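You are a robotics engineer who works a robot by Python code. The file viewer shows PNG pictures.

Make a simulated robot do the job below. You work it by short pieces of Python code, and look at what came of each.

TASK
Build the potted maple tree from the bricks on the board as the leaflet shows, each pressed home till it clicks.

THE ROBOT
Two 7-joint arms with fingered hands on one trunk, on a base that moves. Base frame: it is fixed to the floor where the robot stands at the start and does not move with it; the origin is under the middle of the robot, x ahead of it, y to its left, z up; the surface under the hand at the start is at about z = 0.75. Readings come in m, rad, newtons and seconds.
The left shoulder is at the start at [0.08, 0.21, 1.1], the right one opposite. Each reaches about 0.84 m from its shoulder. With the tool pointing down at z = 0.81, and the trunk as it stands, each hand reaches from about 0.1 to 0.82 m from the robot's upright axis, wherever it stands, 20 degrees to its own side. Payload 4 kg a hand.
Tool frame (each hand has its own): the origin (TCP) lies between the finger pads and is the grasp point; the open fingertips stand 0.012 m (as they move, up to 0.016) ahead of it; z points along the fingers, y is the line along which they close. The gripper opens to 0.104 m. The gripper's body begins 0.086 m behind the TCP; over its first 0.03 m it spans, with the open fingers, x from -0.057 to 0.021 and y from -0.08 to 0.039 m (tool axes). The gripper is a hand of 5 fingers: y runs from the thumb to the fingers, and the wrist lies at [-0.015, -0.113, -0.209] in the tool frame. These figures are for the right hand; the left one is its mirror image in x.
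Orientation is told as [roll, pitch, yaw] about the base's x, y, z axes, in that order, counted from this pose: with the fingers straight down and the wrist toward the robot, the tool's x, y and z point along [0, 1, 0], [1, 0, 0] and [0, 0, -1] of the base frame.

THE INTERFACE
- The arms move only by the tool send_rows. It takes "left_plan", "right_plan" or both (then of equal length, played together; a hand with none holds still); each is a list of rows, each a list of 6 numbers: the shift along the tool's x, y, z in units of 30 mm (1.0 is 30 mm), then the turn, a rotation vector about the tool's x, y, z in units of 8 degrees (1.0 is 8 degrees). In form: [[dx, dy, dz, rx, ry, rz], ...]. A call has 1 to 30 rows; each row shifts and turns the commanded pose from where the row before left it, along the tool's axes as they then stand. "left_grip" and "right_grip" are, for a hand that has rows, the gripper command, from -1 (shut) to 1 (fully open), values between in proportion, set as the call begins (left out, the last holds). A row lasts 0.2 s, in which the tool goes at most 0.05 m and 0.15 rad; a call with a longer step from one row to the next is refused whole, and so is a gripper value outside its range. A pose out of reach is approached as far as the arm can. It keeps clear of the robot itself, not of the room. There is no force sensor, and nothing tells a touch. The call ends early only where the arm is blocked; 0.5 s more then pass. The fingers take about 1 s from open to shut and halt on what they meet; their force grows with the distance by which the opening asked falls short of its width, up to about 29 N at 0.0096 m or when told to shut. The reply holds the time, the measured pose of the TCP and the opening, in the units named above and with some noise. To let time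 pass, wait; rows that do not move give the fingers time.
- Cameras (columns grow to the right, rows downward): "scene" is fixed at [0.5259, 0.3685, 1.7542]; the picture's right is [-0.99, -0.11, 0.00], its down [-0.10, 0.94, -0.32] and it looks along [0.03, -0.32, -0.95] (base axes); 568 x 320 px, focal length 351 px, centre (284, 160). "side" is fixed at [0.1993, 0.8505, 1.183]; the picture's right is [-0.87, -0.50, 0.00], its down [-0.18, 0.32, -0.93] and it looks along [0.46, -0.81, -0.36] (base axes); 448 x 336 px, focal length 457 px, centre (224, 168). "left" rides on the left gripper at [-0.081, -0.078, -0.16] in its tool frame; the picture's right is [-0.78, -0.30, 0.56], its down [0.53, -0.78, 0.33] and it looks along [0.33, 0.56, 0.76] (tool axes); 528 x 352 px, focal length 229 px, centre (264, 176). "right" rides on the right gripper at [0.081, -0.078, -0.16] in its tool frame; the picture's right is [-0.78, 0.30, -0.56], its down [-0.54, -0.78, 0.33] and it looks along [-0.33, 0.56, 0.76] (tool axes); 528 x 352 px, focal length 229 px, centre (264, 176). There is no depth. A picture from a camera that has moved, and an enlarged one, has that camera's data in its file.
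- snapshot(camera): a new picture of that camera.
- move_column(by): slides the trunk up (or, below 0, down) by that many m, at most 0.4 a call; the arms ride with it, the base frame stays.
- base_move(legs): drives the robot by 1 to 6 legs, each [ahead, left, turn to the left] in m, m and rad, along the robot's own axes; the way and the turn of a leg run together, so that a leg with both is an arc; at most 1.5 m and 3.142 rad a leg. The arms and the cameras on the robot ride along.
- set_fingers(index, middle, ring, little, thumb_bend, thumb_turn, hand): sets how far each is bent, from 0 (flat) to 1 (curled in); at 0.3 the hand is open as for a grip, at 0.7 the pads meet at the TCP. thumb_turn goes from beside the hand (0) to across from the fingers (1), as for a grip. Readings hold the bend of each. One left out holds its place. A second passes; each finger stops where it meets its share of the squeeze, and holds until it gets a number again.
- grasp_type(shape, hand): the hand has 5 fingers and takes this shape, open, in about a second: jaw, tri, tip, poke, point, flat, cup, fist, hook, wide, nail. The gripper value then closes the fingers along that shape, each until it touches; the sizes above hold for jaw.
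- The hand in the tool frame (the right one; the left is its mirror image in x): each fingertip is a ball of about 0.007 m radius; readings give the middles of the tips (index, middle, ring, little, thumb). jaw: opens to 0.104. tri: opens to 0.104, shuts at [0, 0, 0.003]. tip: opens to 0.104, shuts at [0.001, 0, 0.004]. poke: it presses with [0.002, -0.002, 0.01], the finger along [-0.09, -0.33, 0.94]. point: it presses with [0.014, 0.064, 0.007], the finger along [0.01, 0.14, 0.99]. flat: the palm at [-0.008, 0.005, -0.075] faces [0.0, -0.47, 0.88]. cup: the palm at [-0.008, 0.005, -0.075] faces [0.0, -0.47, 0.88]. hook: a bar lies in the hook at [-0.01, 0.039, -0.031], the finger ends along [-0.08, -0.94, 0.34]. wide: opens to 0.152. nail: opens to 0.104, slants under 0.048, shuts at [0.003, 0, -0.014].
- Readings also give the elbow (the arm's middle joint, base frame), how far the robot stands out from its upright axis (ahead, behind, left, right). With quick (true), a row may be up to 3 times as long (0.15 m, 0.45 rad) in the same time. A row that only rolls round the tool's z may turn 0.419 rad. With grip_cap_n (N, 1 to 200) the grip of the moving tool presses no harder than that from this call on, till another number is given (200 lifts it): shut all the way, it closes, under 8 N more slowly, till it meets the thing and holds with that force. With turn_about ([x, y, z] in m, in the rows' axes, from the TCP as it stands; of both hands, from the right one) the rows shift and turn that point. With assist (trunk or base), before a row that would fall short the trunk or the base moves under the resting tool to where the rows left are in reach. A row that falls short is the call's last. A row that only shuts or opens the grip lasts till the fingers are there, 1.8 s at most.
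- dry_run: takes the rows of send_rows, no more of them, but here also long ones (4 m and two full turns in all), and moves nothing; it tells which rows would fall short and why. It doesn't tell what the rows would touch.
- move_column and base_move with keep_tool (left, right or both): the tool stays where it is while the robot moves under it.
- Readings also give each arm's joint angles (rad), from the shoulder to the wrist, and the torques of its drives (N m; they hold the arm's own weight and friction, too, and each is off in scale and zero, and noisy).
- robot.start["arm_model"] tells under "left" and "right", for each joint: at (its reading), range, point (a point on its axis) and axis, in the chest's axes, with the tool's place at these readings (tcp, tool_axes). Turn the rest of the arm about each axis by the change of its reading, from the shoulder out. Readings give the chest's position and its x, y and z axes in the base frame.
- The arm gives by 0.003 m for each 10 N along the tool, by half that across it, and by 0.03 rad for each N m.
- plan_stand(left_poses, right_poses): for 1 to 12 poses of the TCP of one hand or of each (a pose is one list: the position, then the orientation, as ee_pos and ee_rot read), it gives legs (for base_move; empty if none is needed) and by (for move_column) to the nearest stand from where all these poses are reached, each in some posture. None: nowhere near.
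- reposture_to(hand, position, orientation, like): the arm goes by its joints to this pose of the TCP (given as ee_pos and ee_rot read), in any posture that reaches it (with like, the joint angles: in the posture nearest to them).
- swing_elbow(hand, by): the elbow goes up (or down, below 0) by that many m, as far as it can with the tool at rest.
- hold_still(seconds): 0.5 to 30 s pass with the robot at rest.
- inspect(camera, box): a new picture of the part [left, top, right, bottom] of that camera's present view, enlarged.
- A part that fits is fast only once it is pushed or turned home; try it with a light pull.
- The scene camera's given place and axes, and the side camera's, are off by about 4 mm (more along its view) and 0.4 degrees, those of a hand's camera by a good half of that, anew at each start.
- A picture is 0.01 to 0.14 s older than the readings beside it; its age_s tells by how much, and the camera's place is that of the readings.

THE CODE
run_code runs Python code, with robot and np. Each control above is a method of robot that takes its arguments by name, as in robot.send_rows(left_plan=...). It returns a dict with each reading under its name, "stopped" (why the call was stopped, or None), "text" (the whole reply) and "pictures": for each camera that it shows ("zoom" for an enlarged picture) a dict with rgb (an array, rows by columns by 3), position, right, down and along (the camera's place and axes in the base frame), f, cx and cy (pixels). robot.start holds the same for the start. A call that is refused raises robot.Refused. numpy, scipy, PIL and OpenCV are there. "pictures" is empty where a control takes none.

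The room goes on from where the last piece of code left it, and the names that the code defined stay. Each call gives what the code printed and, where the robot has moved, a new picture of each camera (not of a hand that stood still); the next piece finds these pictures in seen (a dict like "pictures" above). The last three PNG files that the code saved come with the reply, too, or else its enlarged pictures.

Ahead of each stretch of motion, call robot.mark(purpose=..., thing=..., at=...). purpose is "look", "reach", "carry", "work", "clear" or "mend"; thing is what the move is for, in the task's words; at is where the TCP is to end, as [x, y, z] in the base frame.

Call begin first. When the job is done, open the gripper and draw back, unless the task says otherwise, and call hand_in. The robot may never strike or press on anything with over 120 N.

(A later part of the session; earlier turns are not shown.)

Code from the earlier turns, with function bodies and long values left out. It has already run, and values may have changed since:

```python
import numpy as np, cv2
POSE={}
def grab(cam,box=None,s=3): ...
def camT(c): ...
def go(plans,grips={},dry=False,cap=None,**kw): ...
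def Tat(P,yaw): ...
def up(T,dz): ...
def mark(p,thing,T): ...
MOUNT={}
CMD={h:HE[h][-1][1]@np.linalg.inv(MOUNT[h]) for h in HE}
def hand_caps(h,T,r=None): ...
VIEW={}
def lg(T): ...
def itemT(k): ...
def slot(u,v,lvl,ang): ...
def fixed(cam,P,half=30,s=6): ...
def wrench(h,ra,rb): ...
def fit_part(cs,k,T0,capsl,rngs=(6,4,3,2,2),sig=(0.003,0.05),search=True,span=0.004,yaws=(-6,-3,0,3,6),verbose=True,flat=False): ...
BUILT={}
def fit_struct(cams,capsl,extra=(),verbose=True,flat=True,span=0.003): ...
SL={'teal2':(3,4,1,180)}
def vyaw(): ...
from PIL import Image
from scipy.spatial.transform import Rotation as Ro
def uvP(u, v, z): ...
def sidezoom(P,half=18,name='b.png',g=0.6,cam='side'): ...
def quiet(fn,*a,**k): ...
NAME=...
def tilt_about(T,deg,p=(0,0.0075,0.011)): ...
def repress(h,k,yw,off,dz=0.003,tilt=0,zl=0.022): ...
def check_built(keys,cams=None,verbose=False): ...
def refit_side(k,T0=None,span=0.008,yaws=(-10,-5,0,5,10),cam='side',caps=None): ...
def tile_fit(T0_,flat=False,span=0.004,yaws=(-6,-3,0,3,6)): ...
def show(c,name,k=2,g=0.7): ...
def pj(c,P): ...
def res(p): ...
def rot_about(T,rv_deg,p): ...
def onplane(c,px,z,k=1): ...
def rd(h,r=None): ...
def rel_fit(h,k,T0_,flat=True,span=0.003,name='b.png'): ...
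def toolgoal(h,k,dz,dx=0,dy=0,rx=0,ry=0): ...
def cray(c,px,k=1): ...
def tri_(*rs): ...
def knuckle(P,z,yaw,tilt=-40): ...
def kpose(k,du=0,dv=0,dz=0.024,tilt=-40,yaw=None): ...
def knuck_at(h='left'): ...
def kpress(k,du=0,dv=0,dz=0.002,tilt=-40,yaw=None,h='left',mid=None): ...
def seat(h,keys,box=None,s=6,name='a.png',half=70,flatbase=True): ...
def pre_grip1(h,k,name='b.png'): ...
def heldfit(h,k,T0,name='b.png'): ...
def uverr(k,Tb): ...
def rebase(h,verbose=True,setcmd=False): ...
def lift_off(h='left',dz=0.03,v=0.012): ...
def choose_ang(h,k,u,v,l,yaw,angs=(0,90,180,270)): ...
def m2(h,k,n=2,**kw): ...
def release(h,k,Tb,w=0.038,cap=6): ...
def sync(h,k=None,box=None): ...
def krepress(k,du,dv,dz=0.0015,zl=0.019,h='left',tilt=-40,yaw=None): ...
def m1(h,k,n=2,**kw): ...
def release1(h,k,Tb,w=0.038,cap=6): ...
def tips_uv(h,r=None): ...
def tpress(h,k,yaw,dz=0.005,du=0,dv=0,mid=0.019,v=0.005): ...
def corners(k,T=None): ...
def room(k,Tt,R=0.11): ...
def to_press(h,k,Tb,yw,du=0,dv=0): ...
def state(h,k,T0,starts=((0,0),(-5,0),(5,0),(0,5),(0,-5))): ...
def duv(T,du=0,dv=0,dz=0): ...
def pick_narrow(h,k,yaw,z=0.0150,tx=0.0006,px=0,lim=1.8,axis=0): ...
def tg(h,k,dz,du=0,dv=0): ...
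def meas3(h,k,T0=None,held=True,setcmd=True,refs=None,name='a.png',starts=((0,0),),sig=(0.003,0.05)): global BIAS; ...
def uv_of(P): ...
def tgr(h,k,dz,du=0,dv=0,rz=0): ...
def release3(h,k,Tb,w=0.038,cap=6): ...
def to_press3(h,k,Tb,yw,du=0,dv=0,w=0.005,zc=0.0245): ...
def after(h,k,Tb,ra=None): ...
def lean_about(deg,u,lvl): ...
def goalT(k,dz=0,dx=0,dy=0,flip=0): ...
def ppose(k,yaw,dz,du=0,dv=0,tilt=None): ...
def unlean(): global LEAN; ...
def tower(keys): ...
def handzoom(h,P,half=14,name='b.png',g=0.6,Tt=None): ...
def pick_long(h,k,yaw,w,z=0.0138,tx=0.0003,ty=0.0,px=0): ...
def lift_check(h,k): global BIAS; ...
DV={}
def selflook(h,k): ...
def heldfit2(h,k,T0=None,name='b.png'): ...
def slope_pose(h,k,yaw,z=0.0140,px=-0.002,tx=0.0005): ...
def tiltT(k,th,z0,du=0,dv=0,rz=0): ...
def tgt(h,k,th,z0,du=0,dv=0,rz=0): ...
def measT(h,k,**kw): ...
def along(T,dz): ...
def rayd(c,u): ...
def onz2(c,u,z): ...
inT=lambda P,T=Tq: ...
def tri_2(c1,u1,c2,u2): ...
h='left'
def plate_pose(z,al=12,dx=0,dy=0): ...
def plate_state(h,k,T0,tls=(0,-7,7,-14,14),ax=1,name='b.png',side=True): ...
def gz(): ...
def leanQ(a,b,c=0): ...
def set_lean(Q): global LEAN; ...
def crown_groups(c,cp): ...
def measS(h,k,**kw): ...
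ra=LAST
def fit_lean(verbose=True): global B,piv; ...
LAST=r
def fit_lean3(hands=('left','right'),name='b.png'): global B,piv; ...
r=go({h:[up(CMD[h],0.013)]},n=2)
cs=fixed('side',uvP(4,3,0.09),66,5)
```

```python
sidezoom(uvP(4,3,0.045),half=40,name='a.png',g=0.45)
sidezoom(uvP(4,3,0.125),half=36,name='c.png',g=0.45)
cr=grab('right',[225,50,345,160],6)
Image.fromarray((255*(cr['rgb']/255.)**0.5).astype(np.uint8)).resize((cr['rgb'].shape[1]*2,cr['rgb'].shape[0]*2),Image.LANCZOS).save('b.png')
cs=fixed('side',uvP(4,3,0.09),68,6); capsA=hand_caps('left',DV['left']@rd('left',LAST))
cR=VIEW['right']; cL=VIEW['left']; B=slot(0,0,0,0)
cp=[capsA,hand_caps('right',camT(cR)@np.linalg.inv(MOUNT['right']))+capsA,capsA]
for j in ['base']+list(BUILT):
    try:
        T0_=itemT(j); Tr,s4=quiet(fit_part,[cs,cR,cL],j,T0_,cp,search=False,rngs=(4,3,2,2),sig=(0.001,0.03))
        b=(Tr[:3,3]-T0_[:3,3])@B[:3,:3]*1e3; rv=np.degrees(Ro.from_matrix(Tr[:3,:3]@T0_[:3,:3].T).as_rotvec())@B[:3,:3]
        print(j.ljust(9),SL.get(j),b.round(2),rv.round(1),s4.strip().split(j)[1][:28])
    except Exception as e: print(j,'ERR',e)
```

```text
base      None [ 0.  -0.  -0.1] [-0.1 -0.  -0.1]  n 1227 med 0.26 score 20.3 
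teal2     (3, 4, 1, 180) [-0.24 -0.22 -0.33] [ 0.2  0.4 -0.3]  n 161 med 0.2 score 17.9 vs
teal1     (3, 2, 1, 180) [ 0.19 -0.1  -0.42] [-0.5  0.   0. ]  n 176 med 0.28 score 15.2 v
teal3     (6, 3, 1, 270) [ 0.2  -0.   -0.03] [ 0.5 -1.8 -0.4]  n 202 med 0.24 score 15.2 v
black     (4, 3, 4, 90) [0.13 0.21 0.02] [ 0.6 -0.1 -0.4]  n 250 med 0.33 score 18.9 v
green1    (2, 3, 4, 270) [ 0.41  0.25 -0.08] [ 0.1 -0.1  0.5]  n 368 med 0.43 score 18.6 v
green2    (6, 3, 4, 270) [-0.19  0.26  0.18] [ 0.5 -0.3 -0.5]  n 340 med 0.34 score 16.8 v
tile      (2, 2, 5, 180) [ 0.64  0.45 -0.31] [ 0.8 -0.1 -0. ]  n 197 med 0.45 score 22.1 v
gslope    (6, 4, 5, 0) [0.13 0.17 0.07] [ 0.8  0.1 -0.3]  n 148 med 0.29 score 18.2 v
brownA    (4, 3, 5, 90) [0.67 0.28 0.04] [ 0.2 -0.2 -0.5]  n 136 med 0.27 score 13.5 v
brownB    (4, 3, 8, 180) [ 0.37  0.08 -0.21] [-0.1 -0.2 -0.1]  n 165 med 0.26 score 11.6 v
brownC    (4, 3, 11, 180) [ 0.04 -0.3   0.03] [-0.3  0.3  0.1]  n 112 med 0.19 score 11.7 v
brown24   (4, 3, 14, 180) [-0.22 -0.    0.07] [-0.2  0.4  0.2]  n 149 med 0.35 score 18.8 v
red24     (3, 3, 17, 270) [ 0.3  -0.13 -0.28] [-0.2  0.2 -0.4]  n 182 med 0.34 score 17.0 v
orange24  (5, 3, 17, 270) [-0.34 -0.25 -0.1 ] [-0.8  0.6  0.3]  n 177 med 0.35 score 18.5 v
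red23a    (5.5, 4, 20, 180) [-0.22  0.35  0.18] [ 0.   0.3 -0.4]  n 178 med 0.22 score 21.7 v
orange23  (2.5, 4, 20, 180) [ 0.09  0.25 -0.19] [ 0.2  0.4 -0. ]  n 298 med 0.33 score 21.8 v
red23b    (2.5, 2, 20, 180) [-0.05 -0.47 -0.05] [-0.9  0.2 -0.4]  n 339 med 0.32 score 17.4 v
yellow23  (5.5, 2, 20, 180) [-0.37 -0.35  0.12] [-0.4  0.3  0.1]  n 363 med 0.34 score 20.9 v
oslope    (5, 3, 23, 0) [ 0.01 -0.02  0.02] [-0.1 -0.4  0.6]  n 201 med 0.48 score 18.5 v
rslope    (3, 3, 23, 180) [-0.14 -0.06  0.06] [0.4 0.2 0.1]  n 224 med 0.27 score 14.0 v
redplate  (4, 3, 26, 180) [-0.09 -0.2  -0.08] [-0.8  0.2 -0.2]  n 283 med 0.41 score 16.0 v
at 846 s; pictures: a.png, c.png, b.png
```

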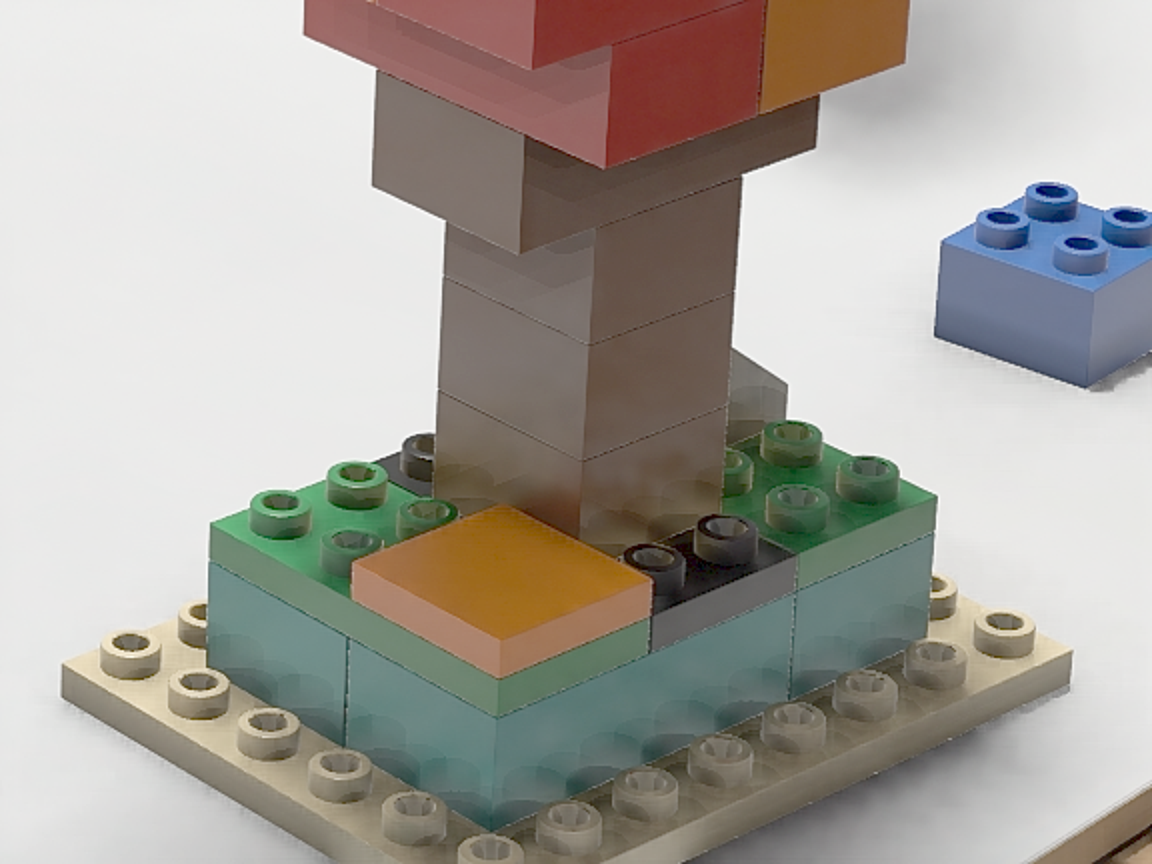

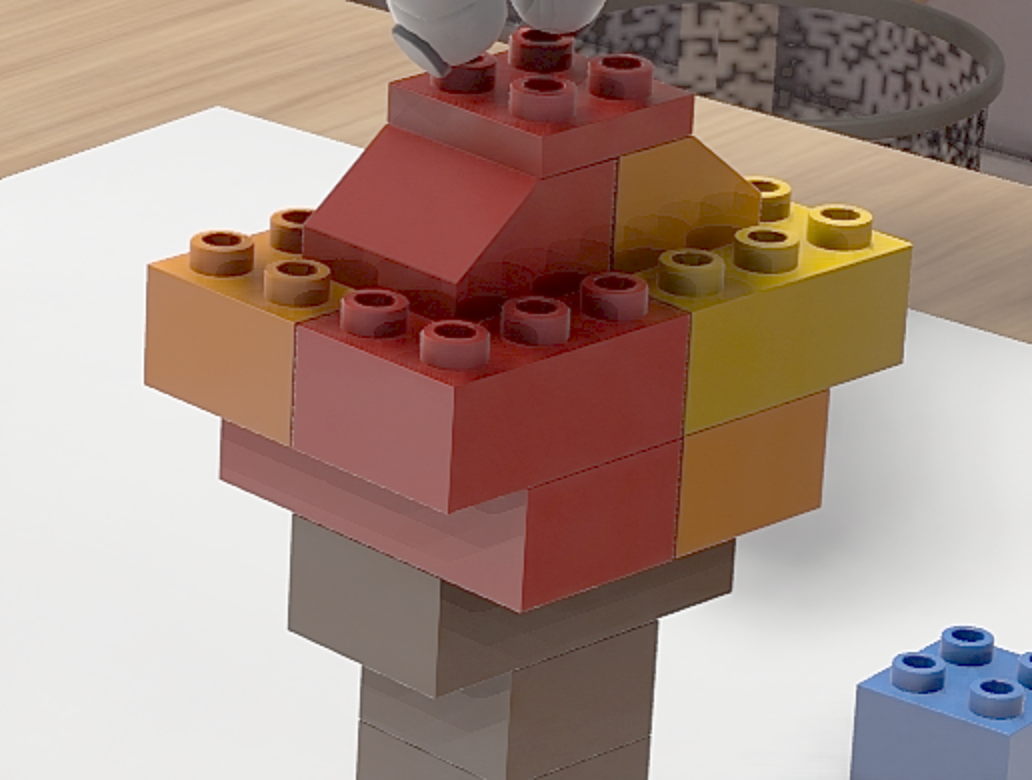

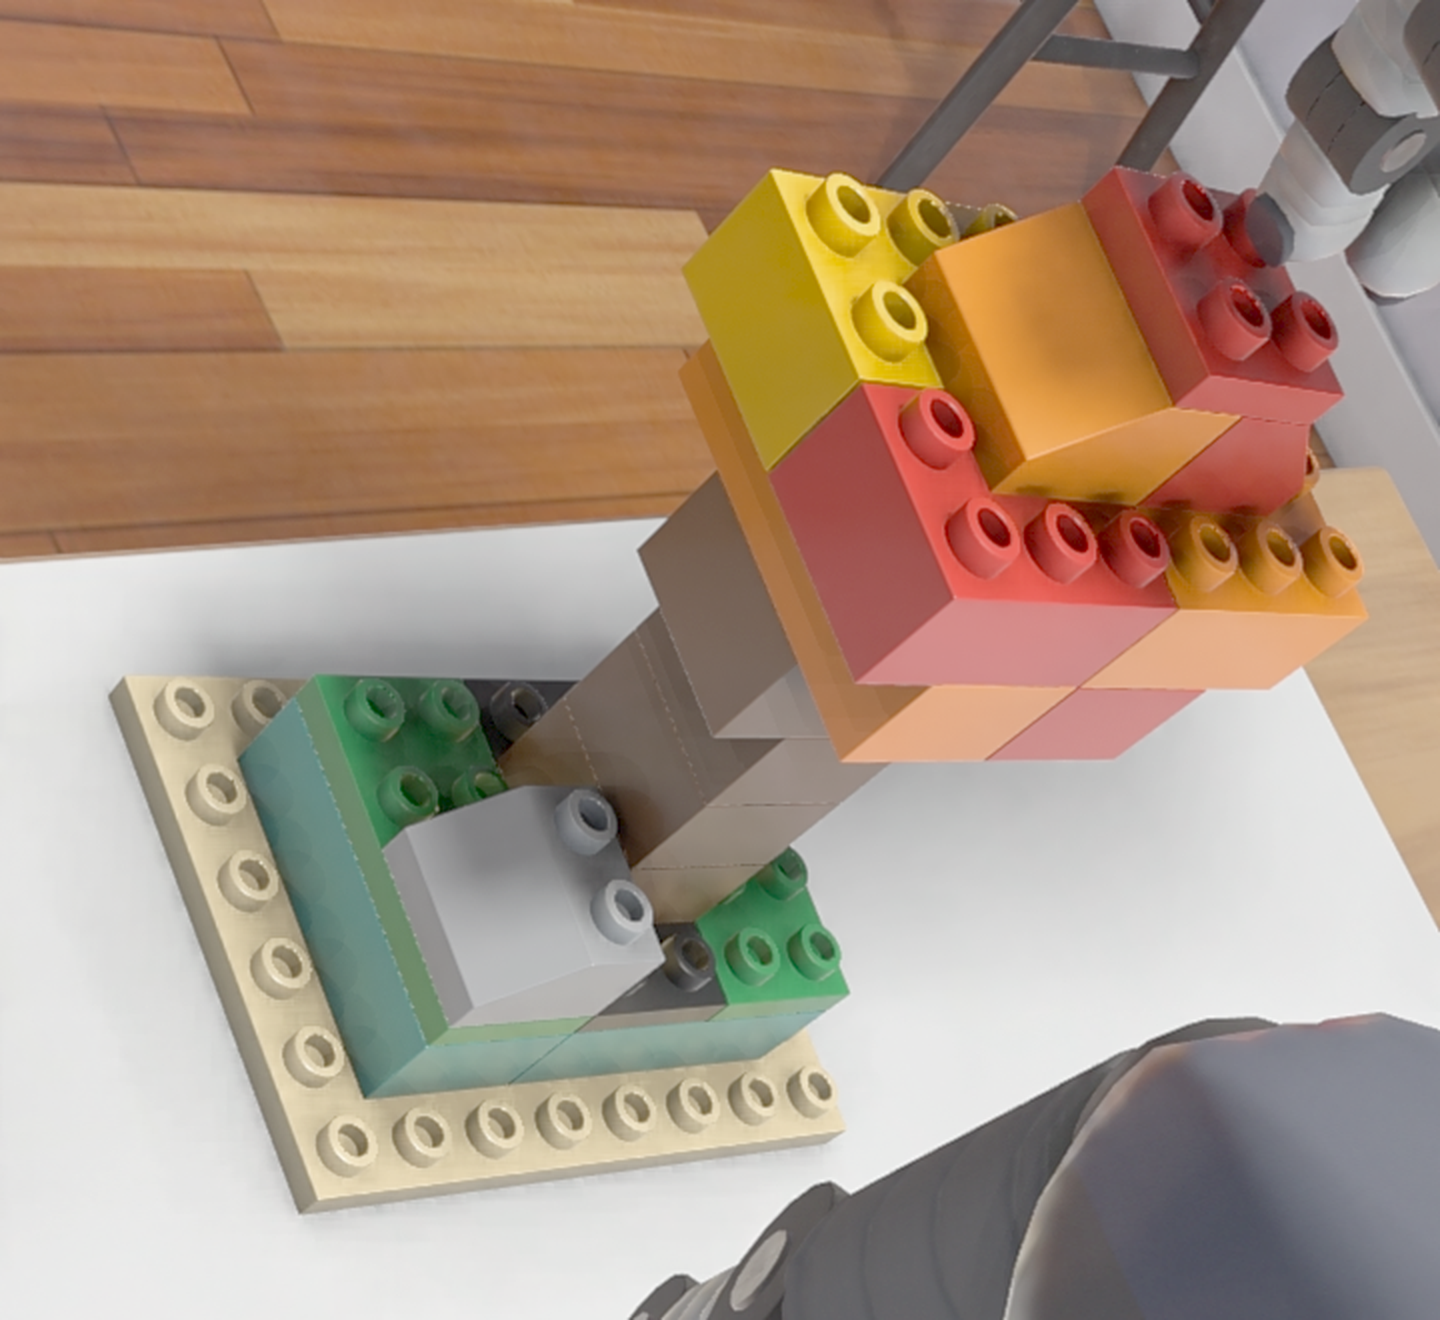

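```python
h='left'
E1=up(CMD[h],0.04); E2=CMD[h].copy(); E2[:3,3]=[0.50,0.26,1.02]; E3=Tat([0.52,0.40,1.02],-95)
mark('clear','potted maple tree',E3)
r=go({h:[E1,E2,E3]},dry=True,v=0.025)
r=go({h:[up(CMD[h],0.02),E1]},v=0.012)
r=go({h:[E2,E3]},grips={h:1.0},v=0.025)
print(r['left_gripper_width'],r['right_gripper_width'])
unlean()
cs=fixed('side',uvP(4,3,0.095),68,5)
fit_struct([cs],[[]]); print(itemT('base')[:2,3],vyaw(),'base moved mm',np.linalg.norm(itemT('base')[:2,3]-POSE['base'][:2])*1e3,'turned',vyaw()+90-np.degrees(POSE['base'][2]))
sh=fit_lean()
for j in ('blue','yplate'):
    c_=fixed('scene',itemT(j)[:3,3],18,6); T_=fit_part([c_],j,itemT(j),[[]],flat=True,yaws=(-3,0,3),span=0.003); print(j,T_[:2,3],POSE.get(j))
sidezoom(uvP(4,3,0.092),half=66,name='c.png',g=0.5)
ct=fixed('scene',uvP(4,3,0.12),36,6); Image.fromarray(ct['rgb']).resize((ct['rgb'].shape[1]*2,ct['rgb'].shape[0]*2),Image.LANCZOS).save('b.png')
z1=robot.inspect(camera='side',box=[155,125,220,173])['pictures']['zoom']['rgb']; Image.fromarray(z1).resize((z1.shape[1]*2,z1.shape[0]*2),Image.LANCZOS).save('a.png')
```

```text
14 rows; every row is in reach
left fingertips at the last pose, as now bent (base frame): [[0.517, 0.393, 1.02], [0.528, 0.407, 1.071], [0.544, 0.408, 1.079], [0.556, 0.408, 1.085], [0.519, 0.413, 1.021]]
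left t 848.0 stopped None pos [0.4863 0.1399 0.9864] err mm [1.5 1.6 1.1] rot err [-0.3 -0.  -0. ] w 0.0081 chest z 1.1991 elbow [0.4522, 0.5334, 1.2376]
left t 851.1 stopped None pos [0.5206 0.4022 1.0199] err mm [ 0.6  2.2 -0.1] rot err [-0.4 -0.1 -0.1] w 0.0941 chest z 1.197 elbow [0.2564, 0.5825, 1.1623]
0.0941 0.0974
 base n 2194 med 0.51 score 17.6 moved mm [-0.4 -0.   0. ] deg [ 0.   -0.    0.03]
[0.4814 0.1332] -22.085058537120133 base moved mm 32.19221104839835 turned -5.7279491724278415
lean grid [(20.7, 0.25, 0.25), (20.5, 0.25, 0.0)] med 0.25 rot [0.28 0.14 0.23] top shift [-0.07 -0.67  0.18]
 part blue n 154 med 0.17 score 23.5 vs guess mm [-0.18 -0.66  0.  ] deg [-0.    0.   -0.21] sd/px [0.06 0.06 0.  ]
blue [ 0.4566 -0.0306] [ 0.4567 -0.0299  1.335 ]
 part yplate n 182 med 0.2 score 25.0 vs guess mm [-0.05 -0.68 -0.  ] deg [ 0.    0.   -0.03] sd/px [0.06 0.06 0.  ]
yplate [ 0.3772 -0.0955] [ 0.3773 -0.0949  1.2597]
at 858 s; pictures: scene, left, side, c.png, b.png, a.png
```

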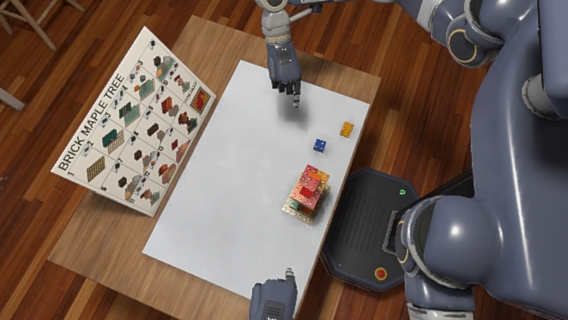

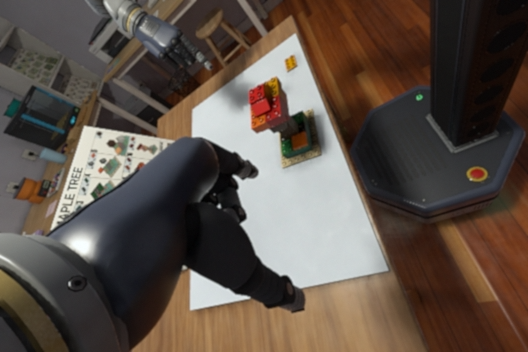

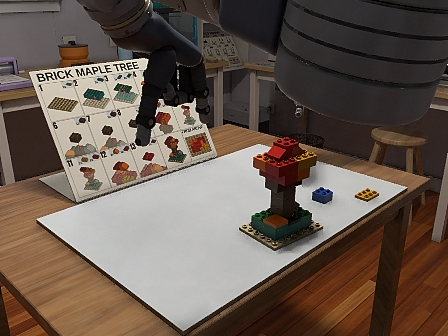

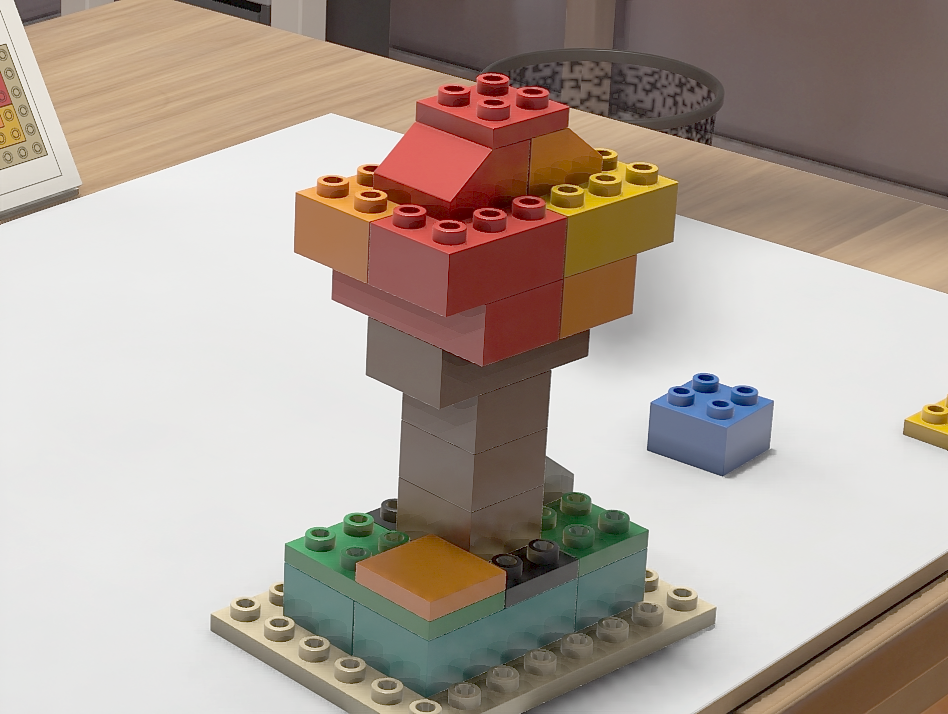

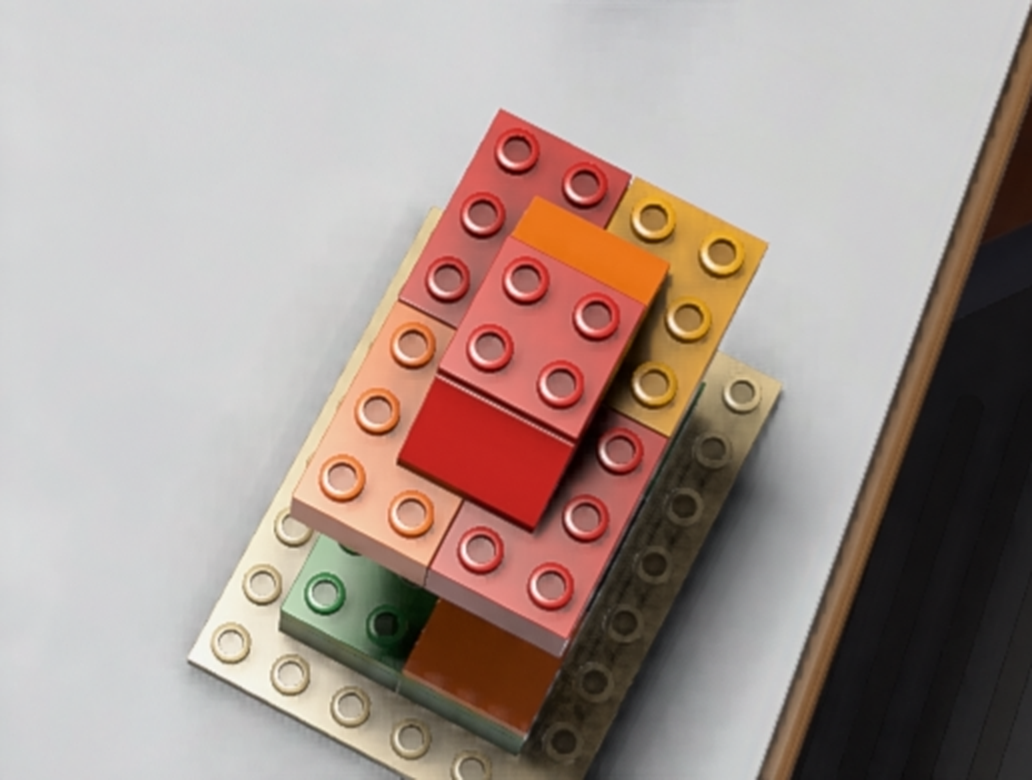

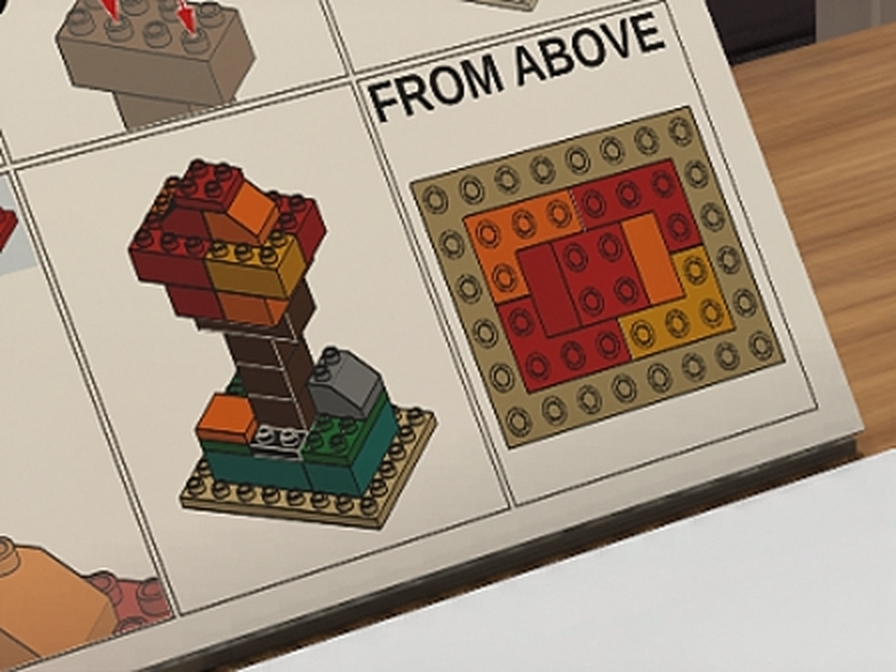

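Request:
hand_in()

```text
Handed in.
```

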